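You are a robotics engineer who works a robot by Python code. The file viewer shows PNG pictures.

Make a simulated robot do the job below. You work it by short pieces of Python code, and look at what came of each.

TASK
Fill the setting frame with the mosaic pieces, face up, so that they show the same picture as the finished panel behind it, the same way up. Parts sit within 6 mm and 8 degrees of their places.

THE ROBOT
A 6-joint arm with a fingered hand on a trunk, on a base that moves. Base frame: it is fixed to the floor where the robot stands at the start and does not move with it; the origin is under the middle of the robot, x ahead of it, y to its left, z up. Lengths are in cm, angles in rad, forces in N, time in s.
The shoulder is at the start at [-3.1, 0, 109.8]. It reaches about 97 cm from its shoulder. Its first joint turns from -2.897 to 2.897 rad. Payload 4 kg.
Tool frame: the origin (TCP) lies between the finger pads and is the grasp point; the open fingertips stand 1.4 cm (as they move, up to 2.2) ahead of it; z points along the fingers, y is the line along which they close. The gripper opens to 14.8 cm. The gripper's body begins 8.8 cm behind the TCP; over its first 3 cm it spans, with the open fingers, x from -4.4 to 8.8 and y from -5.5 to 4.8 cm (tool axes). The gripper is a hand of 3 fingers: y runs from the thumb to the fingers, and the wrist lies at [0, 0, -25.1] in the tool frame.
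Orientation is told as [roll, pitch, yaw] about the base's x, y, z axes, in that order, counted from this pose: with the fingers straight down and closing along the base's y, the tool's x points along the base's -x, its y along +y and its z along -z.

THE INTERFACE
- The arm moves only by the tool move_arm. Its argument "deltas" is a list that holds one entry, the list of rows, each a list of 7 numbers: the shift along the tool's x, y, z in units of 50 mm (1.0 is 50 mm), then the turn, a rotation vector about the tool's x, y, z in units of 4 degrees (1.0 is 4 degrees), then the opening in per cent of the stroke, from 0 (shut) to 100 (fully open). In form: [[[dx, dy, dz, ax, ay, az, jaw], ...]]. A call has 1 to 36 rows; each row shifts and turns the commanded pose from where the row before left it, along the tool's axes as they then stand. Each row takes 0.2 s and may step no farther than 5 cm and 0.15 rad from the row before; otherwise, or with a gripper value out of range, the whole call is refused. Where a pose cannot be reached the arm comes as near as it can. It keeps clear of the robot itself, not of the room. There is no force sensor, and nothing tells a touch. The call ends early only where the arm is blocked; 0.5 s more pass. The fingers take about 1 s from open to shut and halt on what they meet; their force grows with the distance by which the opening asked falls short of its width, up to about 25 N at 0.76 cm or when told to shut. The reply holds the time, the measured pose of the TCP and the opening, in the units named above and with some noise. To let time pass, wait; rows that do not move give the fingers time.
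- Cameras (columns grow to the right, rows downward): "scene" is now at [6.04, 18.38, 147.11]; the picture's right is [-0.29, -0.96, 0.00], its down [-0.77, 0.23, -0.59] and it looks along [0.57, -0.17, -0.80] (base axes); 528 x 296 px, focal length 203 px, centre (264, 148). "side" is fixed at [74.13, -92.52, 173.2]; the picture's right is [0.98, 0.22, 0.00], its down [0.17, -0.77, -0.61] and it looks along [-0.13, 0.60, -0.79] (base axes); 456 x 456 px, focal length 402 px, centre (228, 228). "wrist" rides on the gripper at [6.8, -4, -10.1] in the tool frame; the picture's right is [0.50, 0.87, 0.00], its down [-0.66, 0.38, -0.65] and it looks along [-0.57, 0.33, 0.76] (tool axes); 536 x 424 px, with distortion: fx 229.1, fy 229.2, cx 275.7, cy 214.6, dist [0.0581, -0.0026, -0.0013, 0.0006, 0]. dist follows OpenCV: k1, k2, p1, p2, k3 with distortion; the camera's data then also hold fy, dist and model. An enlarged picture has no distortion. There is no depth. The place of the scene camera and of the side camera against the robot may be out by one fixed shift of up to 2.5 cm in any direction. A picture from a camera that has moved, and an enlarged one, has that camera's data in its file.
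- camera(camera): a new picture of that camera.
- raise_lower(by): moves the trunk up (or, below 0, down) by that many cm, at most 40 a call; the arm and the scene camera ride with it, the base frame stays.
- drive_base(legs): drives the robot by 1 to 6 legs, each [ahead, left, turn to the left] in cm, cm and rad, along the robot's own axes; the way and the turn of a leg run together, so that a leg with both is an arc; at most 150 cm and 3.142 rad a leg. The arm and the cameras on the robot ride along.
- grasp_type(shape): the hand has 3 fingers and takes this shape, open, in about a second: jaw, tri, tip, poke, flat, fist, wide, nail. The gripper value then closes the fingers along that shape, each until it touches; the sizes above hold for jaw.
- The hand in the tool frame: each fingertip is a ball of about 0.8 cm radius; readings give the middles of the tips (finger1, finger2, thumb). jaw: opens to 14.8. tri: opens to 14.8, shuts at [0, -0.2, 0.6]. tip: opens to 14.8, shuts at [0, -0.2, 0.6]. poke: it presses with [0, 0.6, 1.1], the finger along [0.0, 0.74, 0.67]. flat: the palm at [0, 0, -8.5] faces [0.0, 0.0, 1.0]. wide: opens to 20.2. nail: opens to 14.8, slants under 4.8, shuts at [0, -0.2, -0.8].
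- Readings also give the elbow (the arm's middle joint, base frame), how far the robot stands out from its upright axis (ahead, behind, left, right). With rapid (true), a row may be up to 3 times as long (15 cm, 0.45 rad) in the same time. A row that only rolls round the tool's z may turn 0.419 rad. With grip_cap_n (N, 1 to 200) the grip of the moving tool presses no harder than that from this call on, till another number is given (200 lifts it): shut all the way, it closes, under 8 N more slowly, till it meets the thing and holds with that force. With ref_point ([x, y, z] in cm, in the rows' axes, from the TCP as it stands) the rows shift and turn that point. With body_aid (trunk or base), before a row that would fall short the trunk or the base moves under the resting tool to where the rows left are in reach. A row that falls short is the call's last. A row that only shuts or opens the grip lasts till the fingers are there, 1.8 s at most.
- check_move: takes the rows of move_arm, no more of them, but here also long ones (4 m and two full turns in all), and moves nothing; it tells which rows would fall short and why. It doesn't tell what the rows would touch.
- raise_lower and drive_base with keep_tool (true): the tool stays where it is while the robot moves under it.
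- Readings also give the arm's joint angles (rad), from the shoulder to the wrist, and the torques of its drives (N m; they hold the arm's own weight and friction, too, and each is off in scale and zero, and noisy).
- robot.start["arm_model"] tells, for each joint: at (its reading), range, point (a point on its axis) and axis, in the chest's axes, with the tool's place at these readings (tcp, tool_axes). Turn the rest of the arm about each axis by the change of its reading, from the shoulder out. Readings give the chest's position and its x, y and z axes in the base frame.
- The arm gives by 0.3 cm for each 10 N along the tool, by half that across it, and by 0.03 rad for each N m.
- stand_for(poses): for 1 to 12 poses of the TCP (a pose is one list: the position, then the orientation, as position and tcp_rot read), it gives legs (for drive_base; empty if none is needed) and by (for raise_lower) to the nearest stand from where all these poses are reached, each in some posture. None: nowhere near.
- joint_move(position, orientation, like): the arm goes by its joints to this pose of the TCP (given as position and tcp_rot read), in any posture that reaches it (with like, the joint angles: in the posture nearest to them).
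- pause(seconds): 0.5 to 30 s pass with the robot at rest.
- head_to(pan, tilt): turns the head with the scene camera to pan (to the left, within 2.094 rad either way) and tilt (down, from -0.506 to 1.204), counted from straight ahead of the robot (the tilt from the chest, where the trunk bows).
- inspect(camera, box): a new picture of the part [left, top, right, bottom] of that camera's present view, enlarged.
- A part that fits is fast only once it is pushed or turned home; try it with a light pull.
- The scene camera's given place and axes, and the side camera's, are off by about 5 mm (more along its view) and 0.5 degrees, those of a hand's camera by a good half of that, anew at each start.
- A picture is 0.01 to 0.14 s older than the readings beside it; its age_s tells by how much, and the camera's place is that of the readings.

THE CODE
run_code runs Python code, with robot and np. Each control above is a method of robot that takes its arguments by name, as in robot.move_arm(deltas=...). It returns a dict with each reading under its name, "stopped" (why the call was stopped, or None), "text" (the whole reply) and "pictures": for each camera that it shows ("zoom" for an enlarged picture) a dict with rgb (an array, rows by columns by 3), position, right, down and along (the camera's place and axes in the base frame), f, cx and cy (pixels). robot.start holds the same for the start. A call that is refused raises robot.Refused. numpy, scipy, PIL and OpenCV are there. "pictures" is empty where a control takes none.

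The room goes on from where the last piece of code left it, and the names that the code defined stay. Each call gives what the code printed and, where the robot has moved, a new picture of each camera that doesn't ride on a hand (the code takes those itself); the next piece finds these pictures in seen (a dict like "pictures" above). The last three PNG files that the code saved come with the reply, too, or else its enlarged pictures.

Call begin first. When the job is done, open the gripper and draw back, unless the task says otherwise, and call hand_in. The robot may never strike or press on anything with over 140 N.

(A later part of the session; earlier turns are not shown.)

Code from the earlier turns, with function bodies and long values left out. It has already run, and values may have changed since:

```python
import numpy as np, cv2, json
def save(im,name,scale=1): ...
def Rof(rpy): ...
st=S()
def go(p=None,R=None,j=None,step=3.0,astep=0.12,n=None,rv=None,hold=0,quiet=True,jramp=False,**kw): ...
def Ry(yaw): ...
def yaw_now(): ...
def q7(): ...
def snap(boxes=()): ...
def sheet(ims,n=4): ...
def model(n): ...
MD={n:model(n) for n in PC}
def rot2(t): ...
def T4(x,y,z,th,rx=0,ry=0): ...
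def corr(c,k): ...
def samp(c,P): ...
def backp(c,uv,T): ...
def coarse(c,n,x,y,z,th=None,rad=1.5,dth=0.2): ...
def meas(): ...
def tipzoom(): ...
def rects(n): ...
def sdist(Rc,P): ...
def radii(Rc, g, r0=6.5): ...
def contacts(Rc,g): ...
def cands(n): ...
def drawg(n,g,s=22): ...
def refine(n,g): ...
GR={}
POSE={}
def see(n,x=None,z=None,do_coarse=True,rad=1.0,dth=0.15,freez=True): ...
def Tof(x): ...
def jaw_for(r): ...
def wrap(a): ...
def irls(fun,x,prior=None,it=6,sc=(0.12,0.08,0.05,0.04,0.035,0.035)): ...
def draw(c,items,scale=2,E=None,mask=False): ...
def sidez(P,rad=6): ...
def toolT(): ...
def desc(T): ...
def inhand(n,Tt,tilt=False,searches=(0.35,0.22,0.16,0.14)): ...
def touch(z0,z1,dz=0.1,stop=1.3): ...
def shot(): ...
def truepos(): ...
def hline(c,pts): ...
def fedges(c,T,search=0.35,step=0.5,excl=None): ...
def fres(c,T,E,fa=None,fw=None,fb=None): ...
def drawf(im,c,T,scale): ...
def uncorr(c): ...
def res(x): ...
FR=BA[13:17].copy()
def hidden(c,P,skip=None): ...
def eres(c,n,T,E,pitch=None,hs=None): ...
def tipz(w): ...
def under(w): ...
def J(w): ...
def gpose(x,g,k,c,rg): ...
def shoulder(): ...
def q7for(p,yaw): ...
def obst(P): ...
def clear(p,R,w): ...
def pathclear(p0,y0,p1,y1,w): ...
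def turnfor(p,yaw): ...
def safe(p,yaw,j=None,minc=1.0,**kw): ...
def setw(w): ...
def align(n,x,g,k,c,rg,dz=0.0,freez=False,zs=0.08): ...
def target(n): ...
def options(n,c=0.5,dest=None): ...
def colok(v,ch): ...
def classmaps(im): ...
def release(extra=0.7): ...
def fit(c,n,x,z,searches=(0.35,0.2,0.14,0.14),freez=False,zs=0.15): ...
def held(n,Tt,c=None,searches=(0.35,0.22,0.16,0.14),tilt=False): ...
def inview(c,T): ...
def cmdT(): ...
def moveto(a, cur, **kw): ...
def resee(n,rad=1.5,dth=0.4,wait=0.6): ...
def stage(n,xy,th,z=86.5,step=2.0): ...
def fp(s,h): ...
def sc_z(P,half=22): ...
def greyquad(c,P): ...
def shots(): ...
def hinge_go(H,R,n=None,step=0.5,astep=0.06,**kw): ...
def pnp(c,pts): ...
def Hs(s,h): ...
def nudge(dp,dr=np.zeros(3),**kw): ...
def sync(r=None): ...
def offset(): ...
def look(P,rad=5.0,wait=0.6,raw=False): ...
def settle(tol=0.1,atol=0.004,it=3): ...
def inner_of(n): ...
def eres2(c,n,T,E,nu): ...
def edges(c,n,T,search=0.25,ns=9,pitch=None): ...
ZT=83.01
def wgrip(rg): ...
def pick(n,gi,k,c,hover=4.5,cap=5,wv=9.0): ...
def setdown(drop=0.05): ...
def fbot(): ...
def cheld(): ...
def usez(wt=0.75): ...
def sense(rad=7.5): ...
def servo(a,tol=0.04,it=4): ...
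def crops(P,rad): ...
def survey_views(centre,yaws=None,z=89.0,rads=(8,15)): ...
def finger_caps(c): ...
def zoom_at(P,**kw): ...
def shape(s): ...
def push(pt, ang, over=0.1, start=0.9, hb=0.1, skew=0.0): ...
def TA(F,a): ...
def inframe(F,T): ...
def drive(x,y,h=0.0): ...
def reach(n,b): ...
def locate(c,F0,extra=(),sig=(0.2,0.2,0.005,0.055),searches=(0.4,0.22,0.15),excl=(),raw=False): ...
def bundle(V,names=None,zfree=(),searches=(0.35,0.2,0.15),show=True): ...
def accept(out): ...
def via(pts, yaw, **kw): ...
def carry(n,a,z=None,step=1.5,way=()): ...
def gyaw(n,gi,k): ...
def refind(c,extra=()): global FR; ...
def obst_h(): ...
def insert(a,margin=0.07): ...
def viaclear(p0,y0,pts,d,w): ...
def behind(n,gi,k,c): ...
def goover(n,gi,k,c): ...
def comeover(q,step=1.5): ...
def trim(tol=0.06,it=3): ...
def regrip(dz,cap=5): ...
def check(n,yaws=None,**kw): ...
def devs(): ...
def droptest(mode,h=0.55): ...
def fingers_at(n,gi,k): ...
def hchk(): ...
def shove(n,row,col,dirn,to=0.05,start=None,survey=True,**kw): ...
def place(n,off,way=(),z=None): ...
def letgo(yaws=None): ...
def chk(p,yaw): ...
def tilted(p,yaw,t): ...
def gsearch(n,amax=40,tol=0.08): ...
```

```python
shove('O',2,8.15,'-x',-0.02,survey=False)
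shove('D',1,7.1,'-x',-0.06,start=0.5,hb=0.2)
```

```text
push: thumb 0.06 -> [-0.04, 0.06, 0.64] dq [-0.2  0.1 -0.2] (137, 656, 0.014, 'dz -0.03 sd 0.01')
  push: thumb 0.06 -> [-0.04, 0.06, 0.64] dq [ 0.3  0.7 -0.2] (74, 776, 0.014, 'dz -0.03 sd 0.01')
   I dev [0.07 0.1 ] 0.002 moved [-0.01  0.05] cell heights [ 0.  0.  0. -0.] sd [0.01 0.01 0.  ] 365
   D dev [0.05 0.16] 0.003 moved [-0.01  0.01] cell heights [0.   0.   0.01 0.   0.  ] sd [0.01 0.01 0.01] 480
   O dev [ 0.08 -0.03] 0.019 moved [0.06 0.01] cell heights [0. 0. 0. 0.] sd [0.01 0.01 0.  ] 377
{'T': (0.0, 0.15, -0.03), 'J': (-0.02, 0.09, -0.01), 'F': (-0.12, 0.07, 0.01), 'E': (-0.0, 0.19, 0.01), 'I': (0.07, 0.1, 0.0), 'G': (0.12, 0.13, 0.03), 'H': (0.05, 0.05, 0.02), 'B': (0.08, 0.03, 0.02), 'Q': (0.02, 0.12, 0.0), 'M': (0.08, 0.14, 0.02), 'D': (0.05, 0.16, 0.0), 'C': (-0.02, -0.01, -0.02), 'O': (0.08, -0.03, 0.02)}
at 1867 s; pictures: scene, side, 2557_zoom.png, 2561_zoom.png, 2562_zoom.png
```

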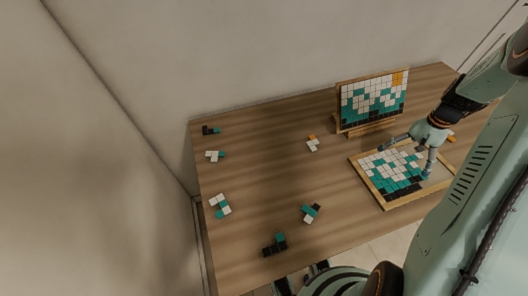

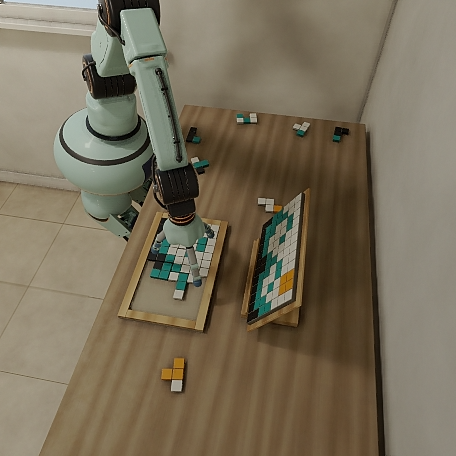

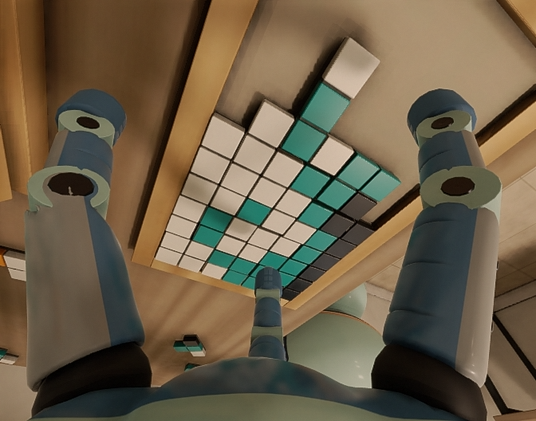

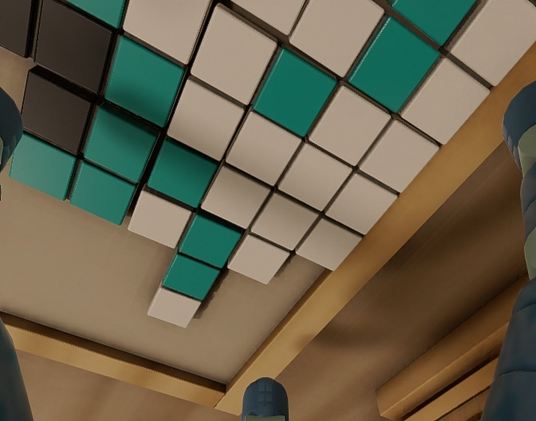

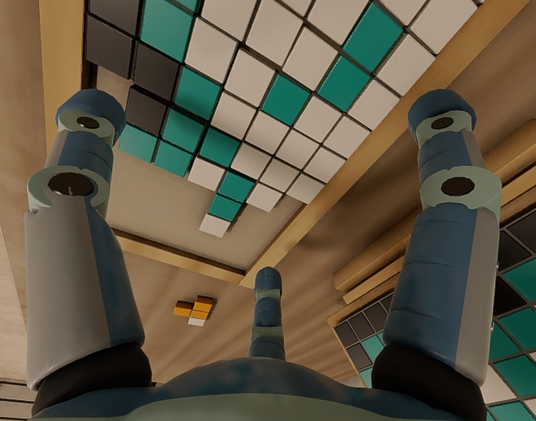

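```python
shove('O',2,8.15,'-x',0.06)
```

```text
push: thumb -0.06 -> [0.04, -0.06, 0.66] dq [-0.1 -0.1  0. ] (139, 656, 0.015, 'dz -0.04 sd 0.01')
   O dev [-0.04  0.  ] 0.011 moved [0.02 0.03] cell heights [ 0.01 -0.01 -0.01 -0.01] sd [0.01 0.01 0.01] 384
{'T': (0.0, 0.15, -0.03), 'J': (-0.02, 0.11, -0.01), 'F': (-0.13, 0.09, 0.02), 'E': (0.0, 0.22, 0.01), 'I': (0.07, 0.1, 0.0), 'G': (0.13, 0.14, 0.02), 'H': (0.06, 0.04, 0.02), 'B': (0.08, 0.04, 0.01), 'Q': (0.03, 0.11, 0.01), 'M': (0.08, 0.13, 0.02), 'D': (0.05, 0.15, 0.0), 'C': (-0.0, 0.01, -0.02), 'O': (-0.04, 0.0, 0.01)}
at 1895 s; pictures: scene, side, 2585_zoom.png, 2589_zoom.png, 2590_zoom.png
```

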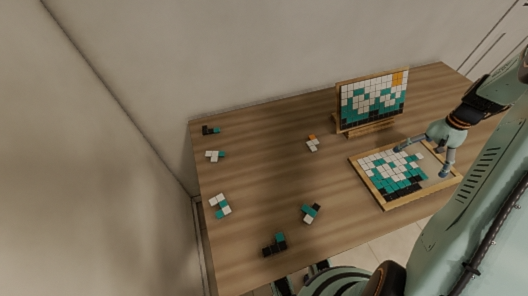

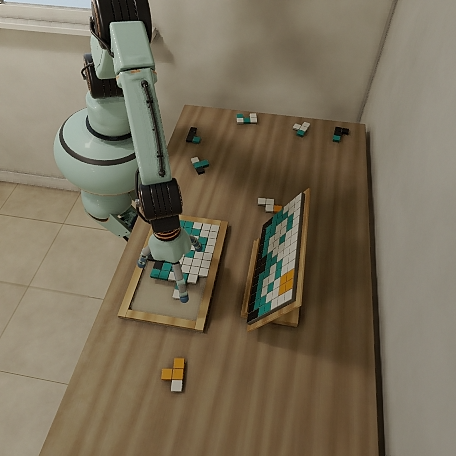

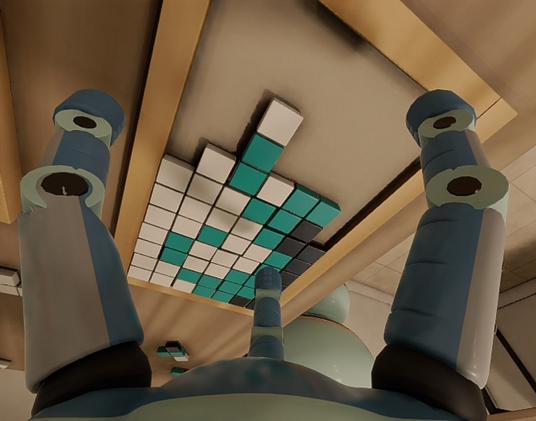

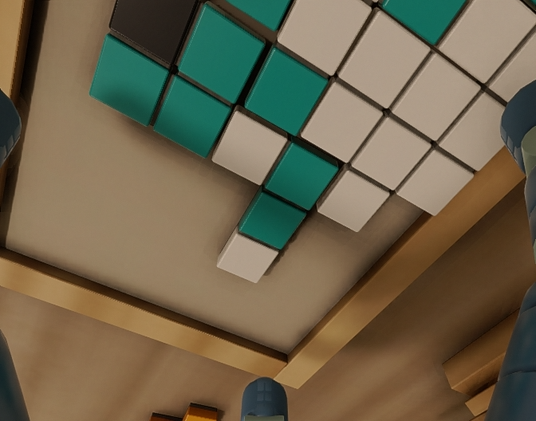

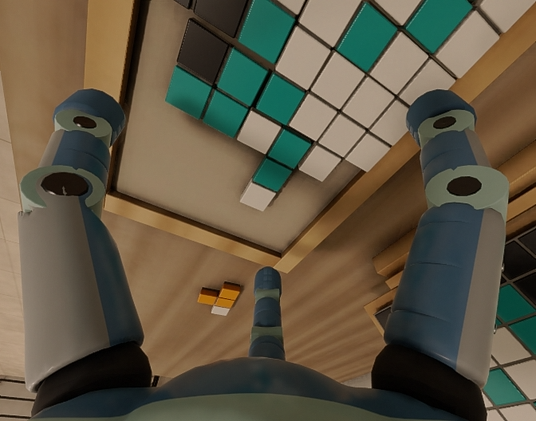

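```python
safe([55,-15,90],yaw_now(),J(9),step=3)
g,rg=GR['N'][1]; x=POSE['N'].copy(); x[3]=ZT; p,yaw=gpose(x,g,1,0.0,rg)
via([[58,-10,89],[p[0]-3,p[1]+2,88]],yaw,step=3)
ims=pick('N',1,1,0.28); usez(); print(cheld())
R0=(cmdT()@st.Tt)[:2,:2].T@st.R[:2,:2]; print('tool x,y in piece axes',R0.T.round(2))
droptest(('open',0.7),h=0.7)
```

```text
N hover [ 69.4  -14.43   1.68  83.29] 0.99 144 0.008
  z 83.2 open [-1.11 -0.67 -0.72] shut [-0.99 -0.61] 2.77 lifted [-0.96 -0.71] 2.71 (114, 0.011) free fit z -0.63 tilt [ 0.037 -0.01 ] c 0.32 [1.98 2.19 2.33]
0.38511296268648554
tool x,y in piece axes [[ 0.63  0.78]
 [ 0.78 -0.63]]
Traceback (most recent call last):
  File "code148", line 6, in <module>
    droptest(('open',0.7),h=0.7)
    ~~~~~~~~^^^^^^^^^^^^^^^^^^^^
  File "code102", line 3, in droptest
    n=st.n; go(st.p-[0,0,1.4-h],step=0.3); T0,_=held(n,st.Tt); w=st.r['width']
            ~~^^^^^^^^^^^^^^^^^^^^^^^^^^^
  File "code7", line 5, in Rof
    def Rof(rpy): return Ro.from_euler('xyz',rpy).as_matrix()@R0
                         ~~~~~~~~~~~~~~~~~~~~~~~~~~~~~~~~~~~~^~~
ValueError: matmul: Input operand 1 has a mismatch in its core dimension 0, with gufunc signature (n?,k),(k,m?)->(n?,m?) (size 2 is different from 3)
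at 1918 s; pictures: scene, side, 2617_zoom.png, 2620_zoom.png, 2623_zoom.png
```

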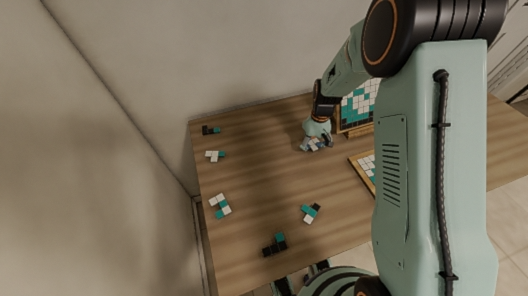

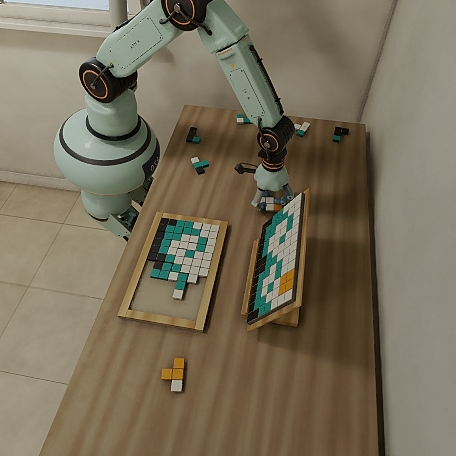

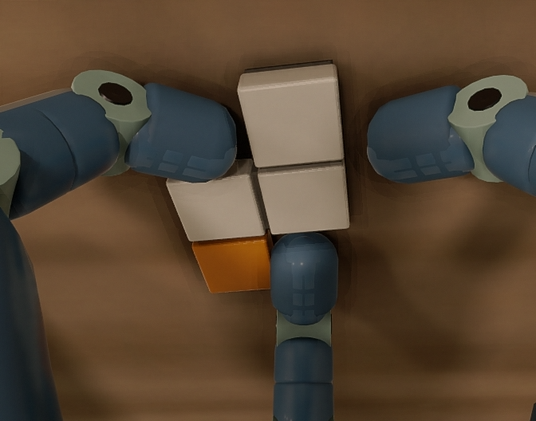

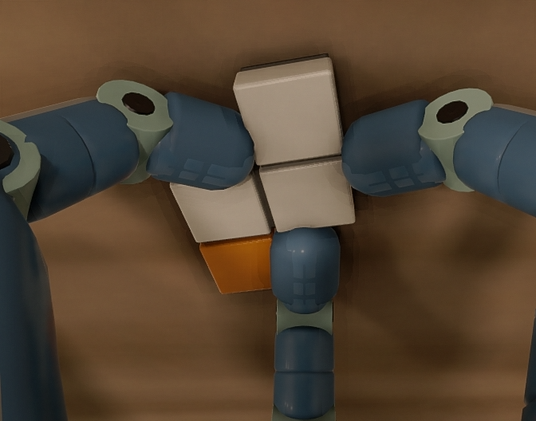

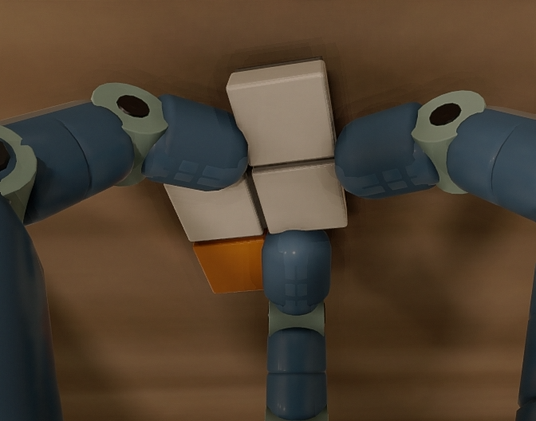

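```python
R0=np.diag([-1.,1,-1]); print(np.abs(Rof(st.r['tcp_rot'])-st.R).max(), st.p, st.r['position'])
go(st.p+[0,0,0.7],step=0.4); droptest(('open',0.7),h=0.7)
```

```text
0.00599996100008305 [ 68.74518043 -13.33118228  83.18329186] [68.97, -13.21, 82.89]
('open', 0.7) shift [-0.05  0.01] turn -0.006 (122, 0.009) freez [ 0.01 -0.02  0.62]
at 1923 s; pictures: scene, side, 2629_zoom.png, 2632_zoom.png
```

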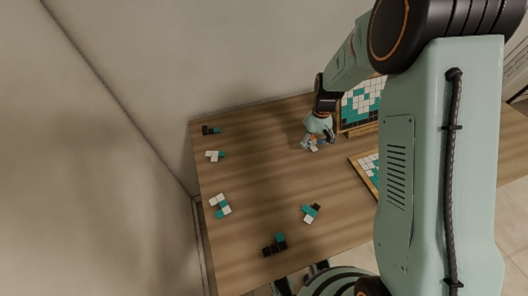

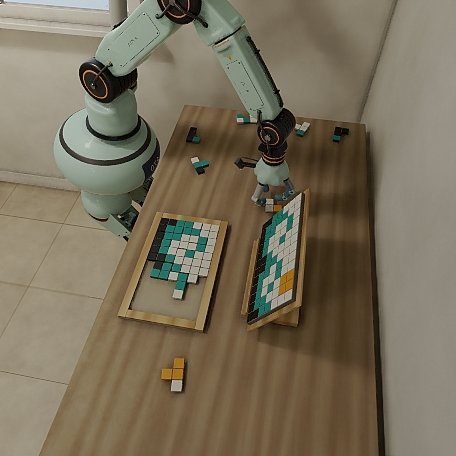

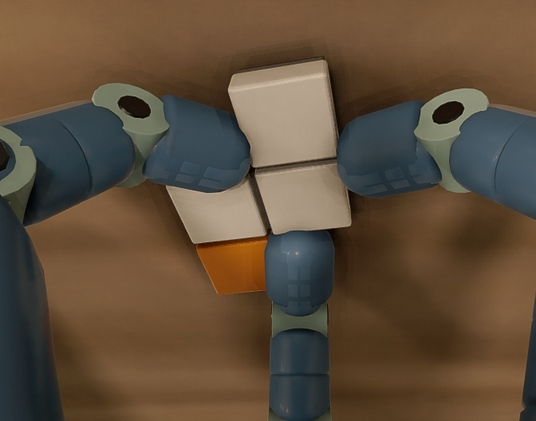

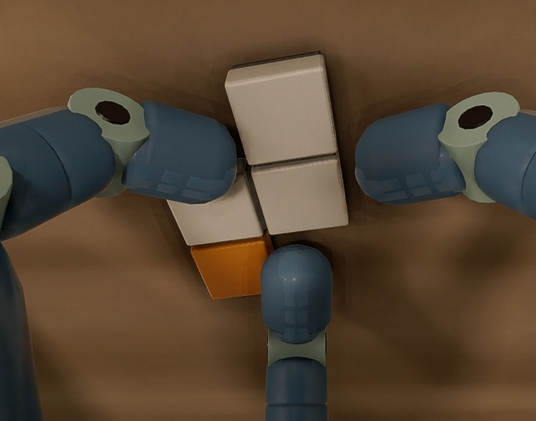

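```python
ims=pick('N',1,1,0.2); usez(); print(cheld())
z=st.p[2]+0.5; via([[62,-11,z],[56,-14,z]],yaw_now(),step=1.3); hchk()
place('N',[0.0,0.06],way=[(53,-24),(53,-38)])
```

```text
N hover [ 69.35 -14.26   1.73  82.93] 0.98 144 0.01
  z 82.84 open [-1.12 -0.68 -0.81] shut [-1.1  -0.55] 2.87 lifted [-1.07 -0.57] 2.84 (116, 0.01) free fit z -0.84 tilt [ 0.012 -0.009] c 0.28 [2.07 2.26 2.19]
0.25106150790403403
  hold [ 0.01 -0.01  0.  ] (116, 0.012) 2.82
  carried [-0.    0.01  0.  ] (116, 0.022) 2.82
  off [ 0.016 -0.043  0.003  0.081] hand [-0.   -0.02  0.  ] (116, 0.019, 'fz 0.11', array([ 0.022, -0.023])) (125, 183, 0.007, 'dz -0.01 sd 0.01')
  off [ 0.049  0.057 -0.006 -0.015] hand [-0.01 -0.02  0.  ] (115, 0.017, 'fz 0.12', array([ 0.022, -0.021])) (125, 179, 0.007, 'dz -0.09 sd 0.01')
  off [ 0.025 -0.049  0.005 -0.032] hand [-0.   -0.01  0.  ] (116, 0.017, 'fz 0.10', array([ 0.024, -0.021])) (122, 180, 0.006, 'dz -0.05 sd 0.01')
  off [-0.074 -0.008 -0.006 -0.058] hand [-0.01 -0.02  0.  ] (115, 0.018, 'fz 0.12', array([ 0.023, -0.023])) (126, 177, 0.006, 'dz -0.01 sd 0.01')
  down to 0.82 c 0.25
  in [0.064 0.039 0.003 0.057] hand [-0.   -0.02  0.  ] (116, 0.016, 'fz 0.08', array([ 0.018, -0.018])) (125, 174, 0.007, 'dz -0.02 sd 0.01')
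  trim [0.158 0.008 0.004 0.049] hand [-0.01 -0.02  0.  ] (117, 0.017, 'fz 0.10', array([ 0.023, -0.022]))
  trim [-0.024  0.082 -0.004  0.033] hand [-0.   -0.01  0.  ] (116, 0.014, 'fz 0.06', array([ 0.019, -0.018]))
  trim [-0.051 -0.014 -0.004  0.024] hand [-0.   -0.01  0.  ] (116, 0.015, 'fz 0.05', array([ 0.019, -0.018]))
at 1959 s; pictures: scene, side, a.png
```

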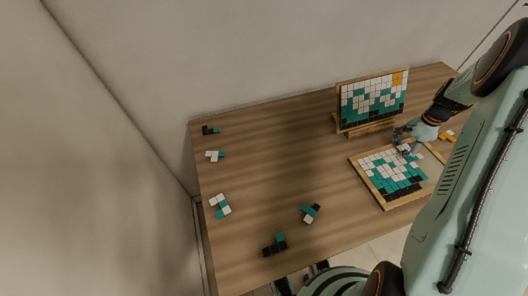

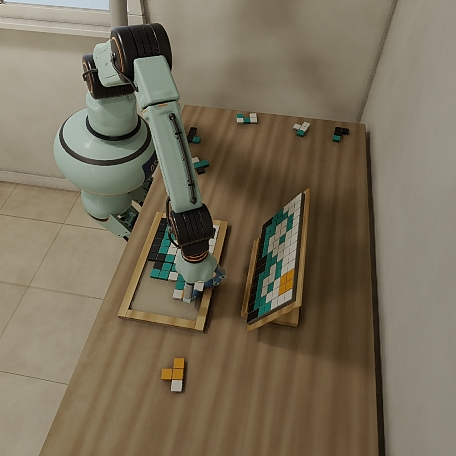

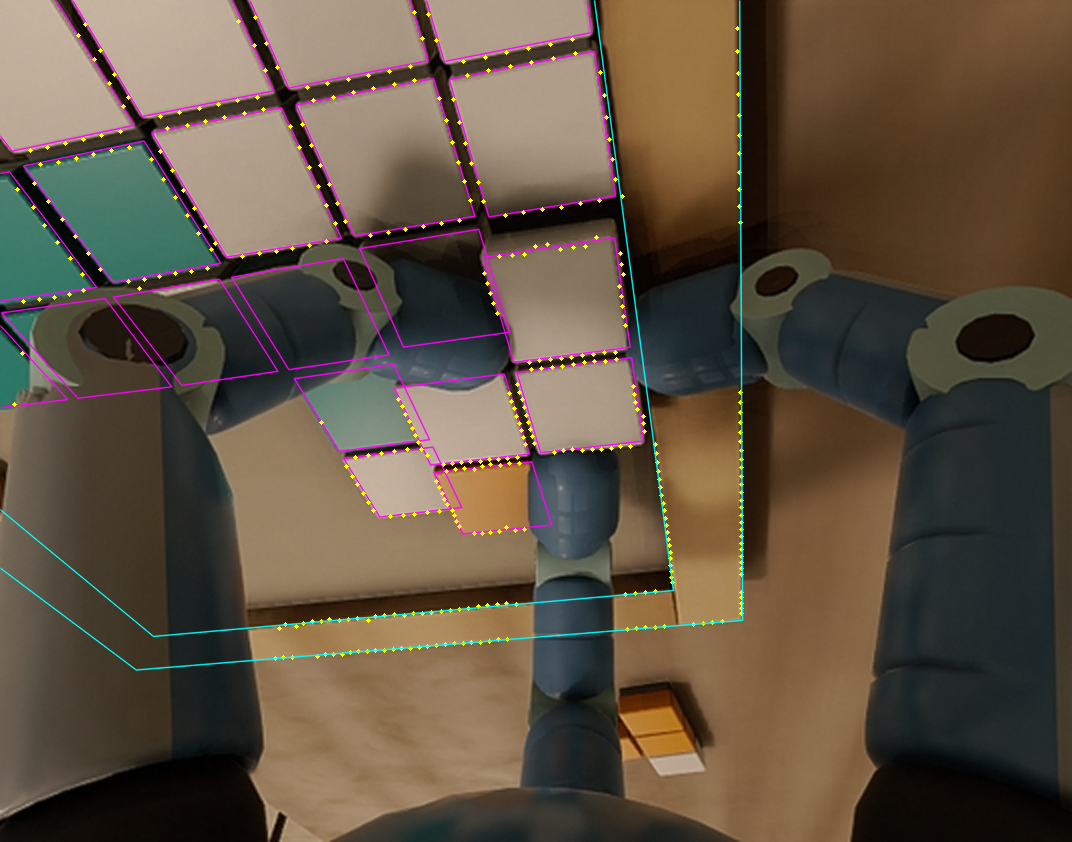

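```python
out=letgo(); save(st.rim,'a.png',1.5)
for n in 'ALPKR':
    print(n,POSE[n].round(1),[(np.round(g,2),round(r,2)) for g,r in GR[n]],(MD[n]['xy']*2.4).round(1).tolist())
    for gi in range(len(GR[n])): print('   ',gi,fingers_at(n,gi,0))
for n in 'ALP': options(n,0.25)
```

```text
after opening: shift [0.09 0.08] 0.007 121 0.005 frame [ 0.01  0.   -0.   -0.  ] tool y [ 0.78 -0.63]
   T dev [-0.06  0.1 ] -0.036 moved [-0.06 -0.04] cell heights [-0.  0. -0.  0.] sd [0.02 0.03 0.  ] 73
   N dev [0.03 0.1 ] 0.001 moved [0.08 0.05] cell heights [-0.04 -0.02 -0.02  0.  ] sd [0.01 0.01 0.01] 384
{'T': (-0.06, 0.1, -0.04), 'J': (-0.01, 0.07, -0.01), 'F': (-0.13, 0.09, 0.02), 'E': (0.0, 0.22, 0.01), 'I': (0.07, 0.07, 0.01), 'G': (0.12, 0.1, 0.03), 'H': (0.07, 0.02, 0.02), 'B': (0.08, 0.01, 0.02), 'Q': (0.03, 0.08, 0.01), 'M': (0.08, 0.1, 0.03), 'D': (0.05, 0.13, 0.0), 'C': (-0.0, -0.02, -0.02), 'O': (-0.03, -0.01, 0.01), 'N': (0.03, 0.1, 0.0)}
A [87.8 23.5 -1.6 83. ] [(array([-1.51, -0.31,  0.78]), np.float64(2.28))] [[-1.8, 1.8], [-1.8, -0.6], [0.6, -0.6], [3.0, -0.6]]
    0 [[0.1, 1.3], [-0.9, -2.5], [-3.7, 0.3]]
L [74.8 23.2  1.3 83. ] [(array([0.  , 0.03, 4.71]), 2.55)] [[2.4, -0.6], [-0.0, -0.6], [-2.4, -0.6], [-0.0, 1.8]]
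    0 [[0.0, -2.5], [-2.2, 1.3], [2.2, 1.3]]
P [55.  24.4 -1.3 83. ] [(array([ 1.6 , -0.  ,  3.14]), 2.55)] [[-1.4, 2.4], [1.0, 2.4], [1.0, -0.0], [-1.4, -2.4], [1.0, -2.4]]
    0 [[-0.9, 0.0], [2.9, 2.2], [2.9, -2.2]]
K [ 57.  -67.5   0.2  83. ] [(array([-0.03, -0.  ,  0.  ]), 2.55)] [[0.6, 2.4], [0.6, -0.0], [0.6, -2.4], [-1.8, -0.0]]
    0 [[2.5, 0.0], [-1.3, -2.2], [-1.3, 2.2]]
R [44.7 -2.3  2.2 83. ] [(array([-0.  , -0.03,  1.57]), 2.55)] [[-0.0, -1.8], [2.4, 0.6], [-0.0, 0.6], [-2.4, 0.6]]
    0 [[0.0, 2.5], [2.2, -1.3], [-2.2, -1.3]]
A 0 0 pick q7 -1.9 clr -9.0/-9.0 reach 72.3 cam -109 | place q7 1.2 clr 16.5 looks 167
A 0 1 pick q7 2.3 clr -9.0/-9.0 reach 72.3 cam 10 | place q7 -0.9 clr 19.1 looks -72
A 0 2 pick q7 0.2 clr -9.0/-9.0 reach 72.3 cam 130 | place q7 -3.0 clr 19.1 looks 47
L 0 0 pick q7 -2.5 clr 16.3/15.8 reach 59.7 cam -75 | place q7 -2.6 clr 8.8 looks 32
L 0 1 pick q7 1.7 clr 14.2/14.2 reach 59.7 cam 44 | place q7 1.6 clr 8.8 looks 152
L 0 2 pick q7 -0.4 clr 16.3/15.8 reach 59.7 cam 164 | place q7 -0.5 clr 8.8 looks -87
P 0 0 pick q7 1.9 clr 33.7/33.7 reach 42.5 cam 44 | place q7 -1.1 clr 12.6 looks -57
P 0 1 pick q7 -0.2 clr 35.7/35.1 reach 42.5 cam 164 | place q7 3.1 clr 12.6 looks 62
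P 0 2 pick q7 -2.3 clr 35.7/35.1 reach 42.5 cam -75 | place q7 1.0 clr 9.8 looks -177
at 1970 s; pictures: scene, side, a.png
```

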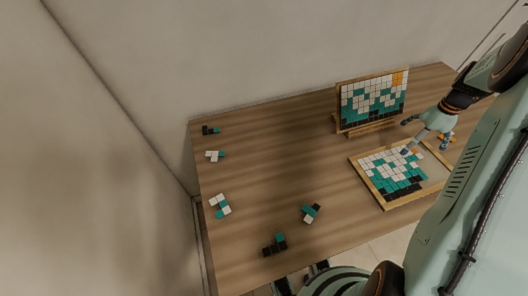

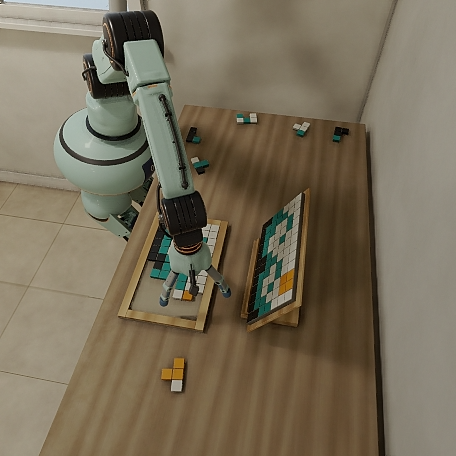

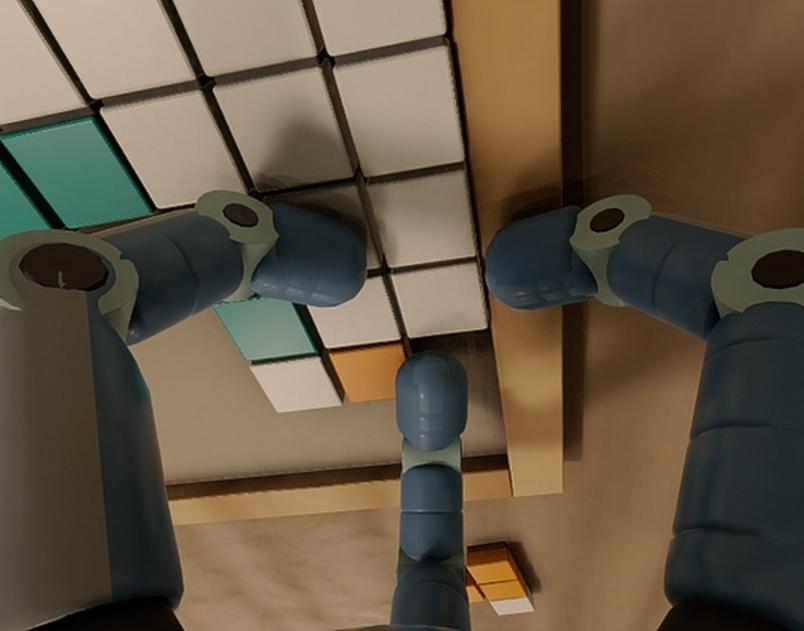

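```python
safe([54,-25,93],yaw_now(),J(9),step=3); safe([58,0,93],np.pi/2,J(9),step=3)
drive(22.5,3.6); print(shoulder()); options('A',0.25)
```

```text
base [22.93, -0.48, 0.009] stopped in leg 1: the robot was blocked (the scanner: something stands in the base's way); the commanded pose is now the measured one [58.27, 0.13, 92.93] [16.93, -0.4, 110.44]
[ 19.8946  -0.3901 109.9801]
A 0 0 pick q7 -1.9 clr -9.0/-9.0 reach 72.3 cam -109 | place q7 1.2 clr 16.5 looks 167
A 0 1 pick q7 2.3 clr -9.0/-9.0 reach 72.3 cam 10 | place q7 -0.9 clr 19.1 looks -72
A 0 2 pick q7 0.2 clr -9.0/-9.0 reach 72.3 cam 130 | place q7 -3.0 clr 19.1 looks 47
at 1986 s; pictures: scene, side
```

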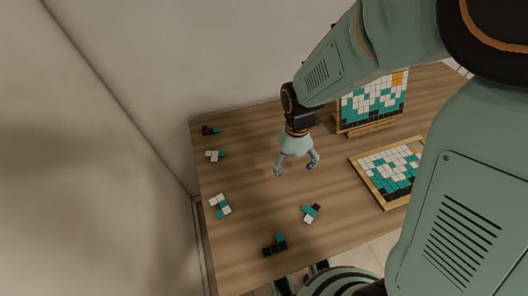

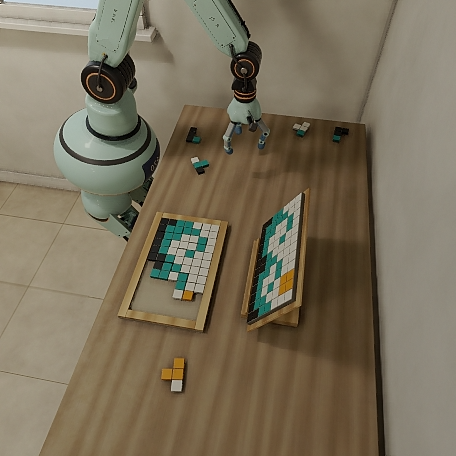

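```python
GR['A']=GR['A'][:1]+[(np.array([0.35,-1.23,np.pi/2]),2.55)]; print(fingers_at('A',1,0)); options('A',0.2)
```

```text
[[0.3, 1.3], [2.6, -2.5], [-1.9, -2.5]]
A 0 0 pick q7 -1.9 clr -9.0/-9.0 reach 72.3 cam -109 | place q7 1.2 clr 16.5 looks 167
A 0 1 pick q7 2.3 clr -9.0/-9.0 reach 72.3 cam 10 | place q7 -0.9 clr 19.1 looks -72
A 0 2 pick q7 0.2 clr -9.0/-9.0 reach 72.3 cam 130 | place q7 -3.0 clr 19.1 looks 47
A 1 0 pick q7 -2.7 clr 4.3/3.7 reach 70.7 cam -64 | place q7 0.4 clr 15.7 looks -147
A 1 1 pick q7 1.5 clr 3.7/3.7 reach 70.7 cam 55 | place q7 -1.7 clr 16.2 looks -27
A 1 2 pick q7 -0.6 clr 4.3/3.7 reach 70.7 cam 175 | place q7 2.5 clr 16.2 looks 92
at 1986 s; pictures: none, as the robot has not moved
```

```python
g_,rg_=GR['A'][1]; x_=POSE['A'].copy(); x_[3]=ZT; p_,yaw_=gpose(x_,g_,1,0.2,rg_)
via([[70,12,90],[p_[0]-3,p_[1]-1,88]],yaw_,step=3)
ims=pick('A',1,1,0.18); usez(); print(cheld())
z=st.p[2]+0.4; via([[82,14,z],[74,4,z]],yaw_now(),step=1.3); hchk()
stage('A',(57,-12),0.3,z=z,step=1.3); print(POSE['A'])
```

```text
A hover [87.51 23.25 -1.64 83.  ] 1.0 143 0.008
  z 83.01 open [ 1.22  0.27 -0.87] shut [1.19 0.32] 3.16 lifted [1.25 0.25] 3.16 (119, 0.009) free fit z -0.88 tilt [ 0.023 -0.009] c 0.22 [2.44 2.19 2.31]
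0.20898578303245696
  hold [ 0.03 -0.05 -0.  ] (113, 0.015) 3.1
  carried [ 0.03 -0.03 -0.  ] (115, 0.011) 3.05 [[2.14, 1.18, -0.77], [-1.89, 1.01, -0.91], [-0.08, -2.32, -0.92]]
[ 56.95773491 -12.00011454   0.32347981  83.01      ]
at 2023 s; pictures: scene, side, 2739_zoom.png, 2743_zoom.png, 2749_zoom.png
```

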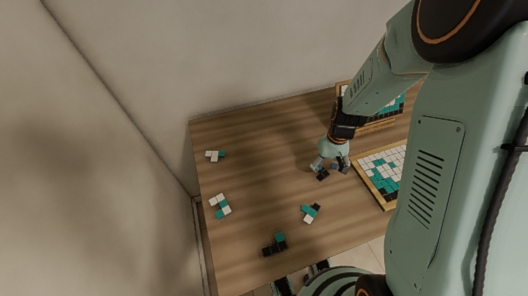

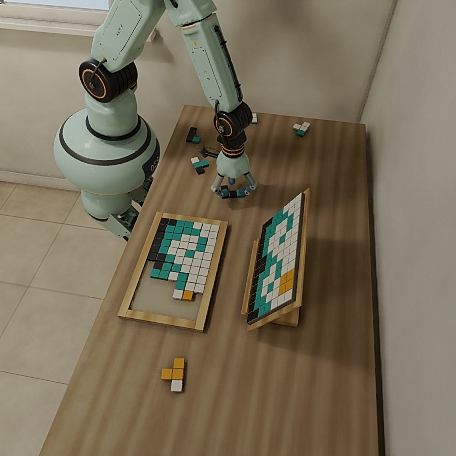

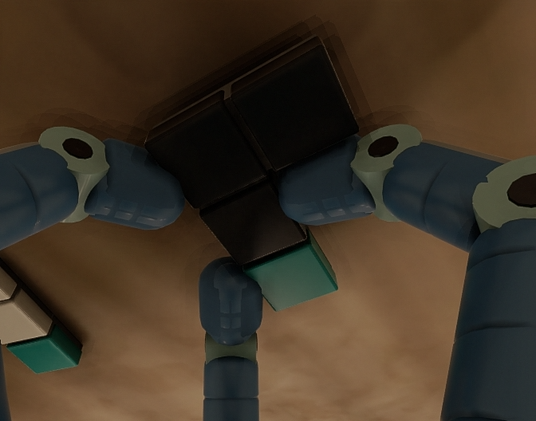

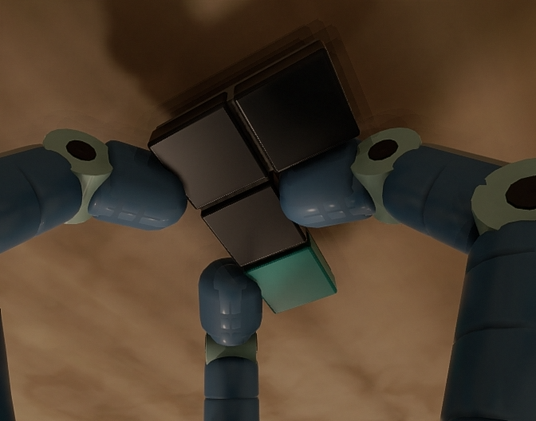

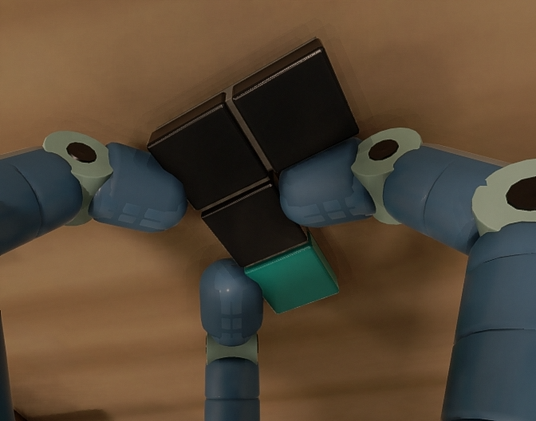

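```python
go(st.p+[0,0,2],j=J(9))
ims=pick('L',0,2,0.25); usez(); print(cheld())
z=st.p[2]+0.4; go([st.p[0],st.p[1],z]); stage('L',(60,2),0.6,z=z,step=1.3); print(POSE['L']); options('L',0.3)
ims=pick('L',0,2,0.3); usez(); print(cheld()); droptest(('open',0.7),h=0.75)
```

```text
L hover [74.62 23.05  1.28 83.05] 0.82 144 0.005
  z 82.98 open [-0.07 -0.02 -0.78] shut [-0.16 -0.  ] 3.11 lifted [-0.15 -0.04] 3.06 (117, 0.007) free fit z -0.79 tilt [ 0.024 -0.014] c 0.31 [2.22 2.43 2.29]
0.3055813991281182
  carried [ 0.01 -0.02  0.  ] (110, 0.015) 3.08 [[1.98, 1.01, -0.93], [-2.18, 1.08, -0.8], [0.0, -2.29, -0.93]]
[59.97106006  2.00517283  0.613156   83.01      ]
L 0 0 pick q7 -2.1 clr 18.7/18.8 reach 40.2 cam -114 | place q7 -2.6 clr 8.8 looks 32
L 0 1 pick q7 2.1 clr 19.2/18.8 reach 40.2 cam 5 | place q7 1.6 clr 8.8 looks 152
L 0 2 pick q7 -0.0 clr 19.2/18.8 reach 40.2 cam 125 | place q7 -0.5 clr 8.8 looks -87
L hover [59.88  1.89  0.6  83.02] 0.9 144 0.005
  z 82.98 open [ 0.02 -0.   -0.76] shut [-0.12  0.08] 2.95 lifted [-0.14  0.07] 2.94 (107, 0.006) free fit z -0.7 tilt [ 0.011 -0.016] c 0.26 [2.13 2.46 2.26]
0.3011492333879042
('open', 0.7) shift [ 0.09 -0.11] turn -0.007 (119, 0.008) freez [ 0.03 -0.07  0.84]
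at 2070 s; pictures: scene, side, 2816_zoom.png, 2819_zoom.png, 2822_zoom.png
```

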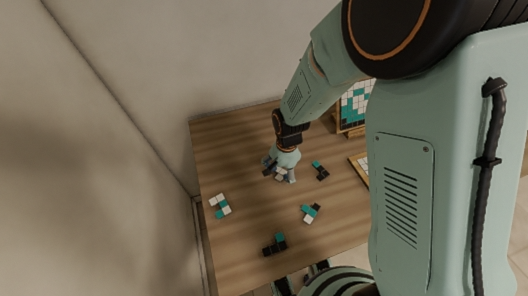

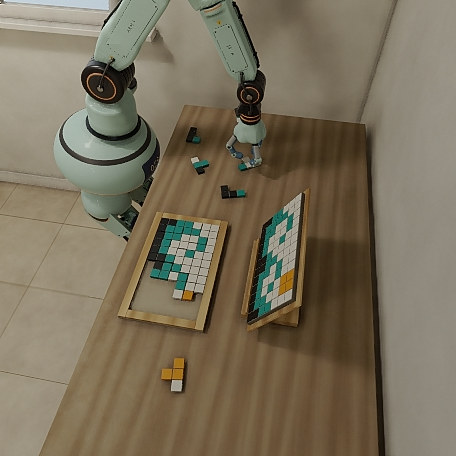

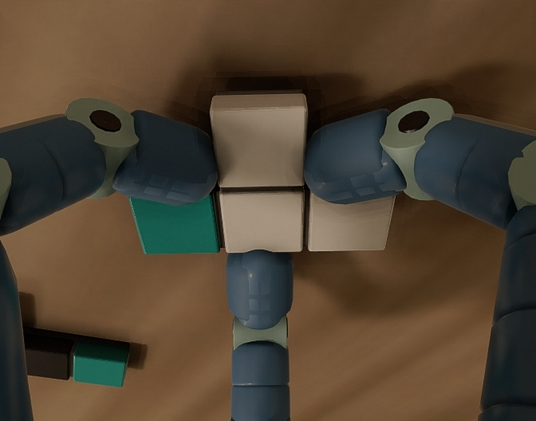

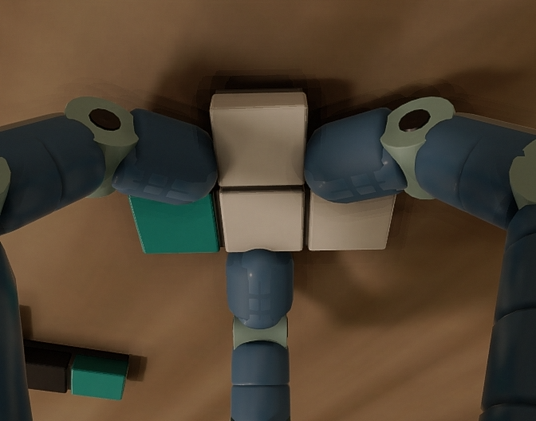

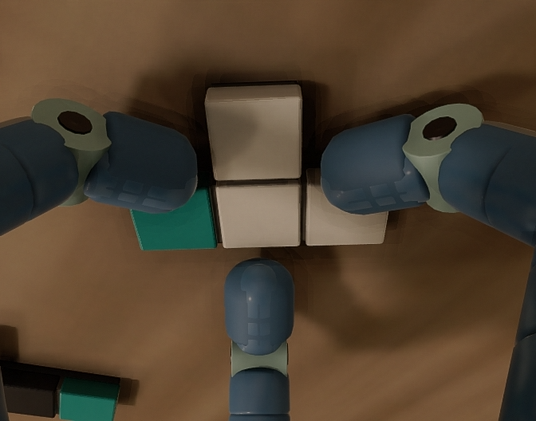

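```python
safe([58,0,93],yaw_now(),J(9),step=3)
drive(14,-1); drive(12,-22); robot.head_to(pan=-0.45,tilt=0.95)
safe([50,-45,90],np.pi,J(14),step=3); settle()
c=look([49,-45,83.6],rad=12,raw=True); Fn=refind(c)
for n in 'SPRKLA': options(n,0.3)
```

```text
base [14.28, -0.8, -0.003] None [49.34, -0.79, 93.28] [8.16, -0.84, 110.43]
base [11.88, -22.31, -0.003] None [47.01, -22.59, 93.12] [5.84, -22.44, 110.47]
frame [-0.151 -0.002 -0.001 -0.184] (249, 667, 0.007, 'dz -0.18 sd 0.01')
S 0 0 pick q7 -3.1 clr 34.2/34.7 reach 43.9 cam -13 | place q7 1.7 clr 16.5 looks 167
S 0 1 pick q7 1.1 clr 35.4/34.7 reach 43.9 cam 106 | place q7 -0.4 clr 19.0 looks -72
S 0 2 pick q7 -1.0 clr 35.4/34.7 reach 43.9 cam -133 | place q7 -2.5 clr 19.0 looks 47
P 0 0 pick q7 2.1 clr 33.7/33.7 reach 65.1 cam 44 | place q7 -0.6 clr 12.6 looks -57
P 0 1 pick q7 -0.0 clr 35.7/35.1 reach 65.1 cam 164 | place q7 -2.7 clr 12.6 looks 62
P 0 2 pick q7 -2.1 clr 35.7/35.1 reach 65.1 cam -75 | place q7 1.5 clr 9.9 looks -177
R 0 0 pick q7 -0.1 clr 22.4/21.9 reach 41.4 cam 155 | place q7 0.9 clr 15.5 looks -147
R 0 1 pick q7 -2.2 clr 22.4/21.9 reach 41.4 cam -84 | place q7 -1.2 clr 15.9 looks -27
R 0 2 pick q7 2.0 clr 22.4/21.9 reach 41.4 cam 35 | place q7 3.0 clr 15.9 looks 92
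K 0 0 pick q7 2.2 clr 10.7/10.6 reach 65.9 cam -49 | place q7 2.6 clr 4.5 looks 122
K 0 1 pick q7 0.1 clr 9.5/10.6 reach 65.9 cam 70 | place q7 0.5 clr 4.5 looks -117
K 0 2 pick q7 -2.0 clr 10.7/10.6 reach 65.9 cam -169 | place q7 -1.6 clr 4.5 looks 2
L 0 0 pick q7 -1.8 clr 18.3/18.5 reach 56.7 cam -113 | place q7 -2.2 clr 8.8 looks 32
L 0 1 pick q7 2.4 clr 18.9/18.5 reach 56.7 cam 6 | place q7 2.0 clr 8.8 looks 152
L 0 2 pick q7 0.3 clr 18.9/18.5 reach 56.7 cam 126 | place q7 -0.1 clr 8.8 looks -87
A 0 0 pick q7 2.2 clr 7.6/7.3 reach 47.9 cam 3 | place q7 1.6 clr 16.6 looks 167
A 0 1 pick q7 0.1 clr 7.6/7.3 reach 47.9 cam 123 | place q7 -0.5 clr 19.1 looks -72
A 0 2 pick q7 -1.9 clr 7.6/7.3 reach 47.9 cam -116 | place q7 -2.6 clr 19.1 looks 47
A 1 0 pick q7 1.4 clr 8.1/8.0 reach 49.9 cam 48 | place q7 0.8 clr 15.7 looks -147
A 1 1 pick q7 -0.7 clr 8.1/8.0 reach 49.9 cam 168 | place q7 -1.3 clr 16.2 looks -27
A 1 2 pick q7 -2.7 clr 7.1/8.0 reach 49.9 cam -71 | place q7 2.9 clr 16.2 looks 92
at 2081 s; pictures: scene, side, 2832_zoom.png
```

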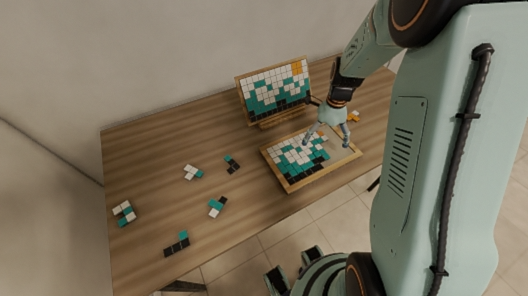

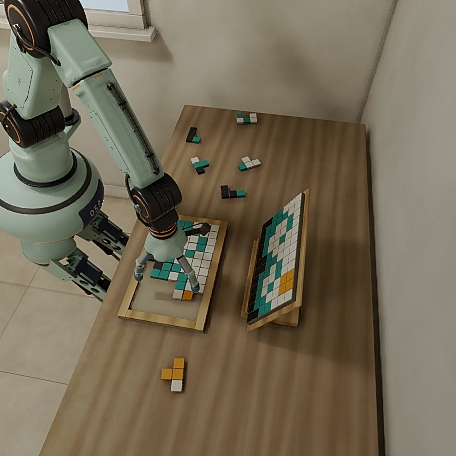

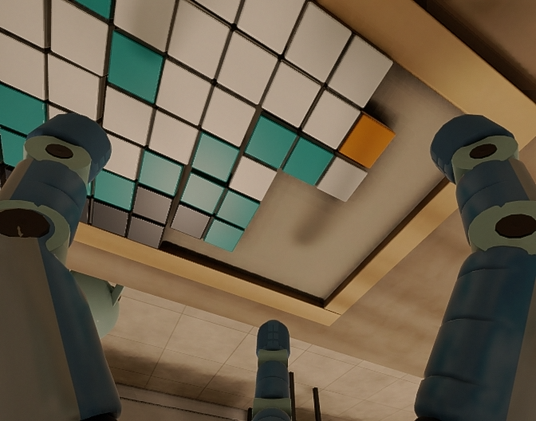

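```python
safe([50,-38,90],np.pi-2.0,J(14),step=3); settle()
c=look([49,-42,83.6],rad=12,raw=True); Fn2=refind(c); FR=(Fn+Fn2)/2; FR[2]=0.0386*0.5+FR[2]*0.5; print(FR)
safe([45,-15,90],yaw_now(),J(9),step=3)
ims=pick('S',0,1,0.3); usez(); print(cheld())
place('S',[-0.01,0.0],way=[(40,-15)])
```

```text
Traceback (most recent call last):
  File "code157", line 1, in <module>
    safe([50,-38,90],np.pi-2.0,J(14),step=3); settle()
    ~~~~^^^^^^^^^^^^^^^^^^^^^^^^^^^^^^^^^^^^
  File "code43", line 59, in safe
    return goyaw(p,yaw,j,turn=d,**kw)
  File "code14", line 16, in goyaw
    for i in range(1,n+1): r=go(p0+(p-p0)*i/n,Ry(y0-d*i/n),j,**kw)
                             ~~^^^^^^^^^^^^^^^^^^^^^^^^^^^^^^^^^^^
RuntimeError: fell short
at 2089 s; pictures: scene, side
```

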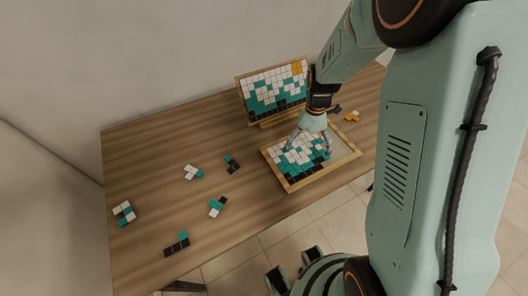

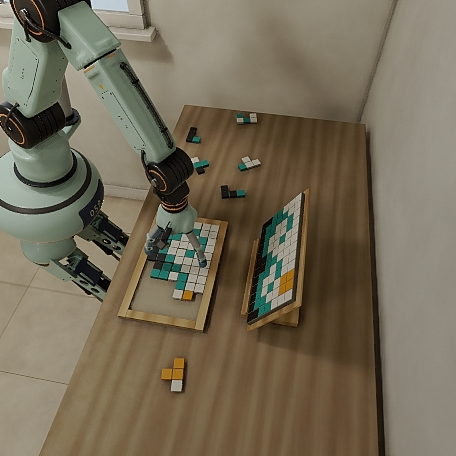

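```python
print(st.r['text'][:900]); print(st.p,yaw_now(),q7for([50,-38,90],np.pi-2.0))
```

```text
clock: 2088.9
position: [50.04, -37.97, 89.99]
tcp_rot: [0.003, 0.009, 1.018]
width: 14.04
shape: nail
fingertips: [[6.81, 3.96, 0.61], [-6.8, 3.92, 0.63], [0.05, -7.81, 0.61]]
joint angles: [0.36, 0.351, 0.0, 2.033, 0.079, 0.621, -3.014]
joint torques: [0.78, -12.78, -1.32, -4.59, -0.1, 0.02, 0.2]
elbow: [29.16, -28.37, 140.83]
out of reach, approached as far as the arm can: row 18 (row 18: joint 6 at its end (1 is at the shoulder); short by 0.1 cm and 0.122 rad)
joints allow a turn about the tool's z of: [5.934, 0.0]
trunk travel left (down, up): [-25.1, 6.6]
robot x, y, heading: [11.87, -22.33, -0.003]
stands out: [46.2, 29.2, 35.5, 26.0]
chest position: [5.82, -22.45, 110.47]
chest axes: [[0.9882, -0.0063, -0.1533], [0.0064, 1.0, -0.0002], [0.1533, -0.0008, 0.9882]]
head pan, tilt: [-0.449, 0.949]
[ 50.04 -37.97  89.99] 1.0179999999999998 -3.0719646341535327
at 2089 s; pictures: none, as the robot has not moved
```

```python
safe([50,-38,90],0.5,J(14),step=3); settle()
c=look([49,-42,83.6],rad=12,raw=True); Fn2=refind(c); FR=(Fn+Fn2)/2; FR[2]=0.0386*0.5+FR[2]*0.5; print(FR)
safe([45,-15,90],yaw_now(),J(9),step=3)
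ims=pick('S',0,1,0.3); usez(); print(cheld())
place('S',[-0.01,0.0],way=[(40,-15)])
```

```text
frame [ 0.006  0.012 -0.003 -0.171] (149, 1300, 0.013, 'dz -0.17 sd 0.01')
[ 49.04153433 -40.3659812    0.03766604  83.45226786]
S hover [38.78 11.19  0.03 83.07] 1.0 144 0.008
  z 83.11 open [ 1.49 -0.07 -0.77] shut [ 1.46 -0.11] 2.91 lifted [ 1.48 -0.12] 2.91 (127, 0.009) free fit z -0.81 tilt [-0.014 -0.01 ] c 0.29 [2.31 2.06 2.22]
0.2608008506978342
  carried [ 0.16 -0.09 -0.  ] (113, 0.029) 2.89
  off [ 0.038  0.218 -0.039 -0.235] hand [-0.06 -0.    0.02] (118, 0.018, 'fz 0.13', array([0.047, 0.001])) (141, 225, 0.011, 'dz 0.17 sd 0.01')
  off [ 0.049  0.017 -0.003  0.028] hand [-0.06 -0.01  0.03] (116, 0.019, 'fz 0.11', array([0.057, 0.003])) (146, 240, 0.01, 'dz 0.16 sd 0.01')
  off [-0.022  0.046  0.006 -0.008] hand [-0.06 -0.02  0.03] (115, 0.017, 'fz 0.08', array([0.064, 0.013])) (144, 239, 0.01, 'dz 0.14 sd 0.01')
  off [ 0.008  0.087 -0.053 -0.02 ] hand [-0.01 -0.01  0.08] (117, 0.032, 'fz 0.13', array([0.005, 0.005])) (147, 239, 0.011, 'dz 0.17 sd 0.01')
  down to 0.81 c 0.26
  in [0.008 0.025 0.008 0.102] hand [ 0.05 -0.05  0.07] (119, 0.023, 'fz 0.10', array([0.013, 0.003])) (147, 218, 0.013, 'dz 0.11 sd 0.01')
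  trim [-0.058  0.056  0.007 -0.008] hand [ 0.04 -0.04  0.06] (117, 0.025, 'fz 0.13', array([0.028, 0.021]))
at 2132 s; pictures: scene, side, a.png
```

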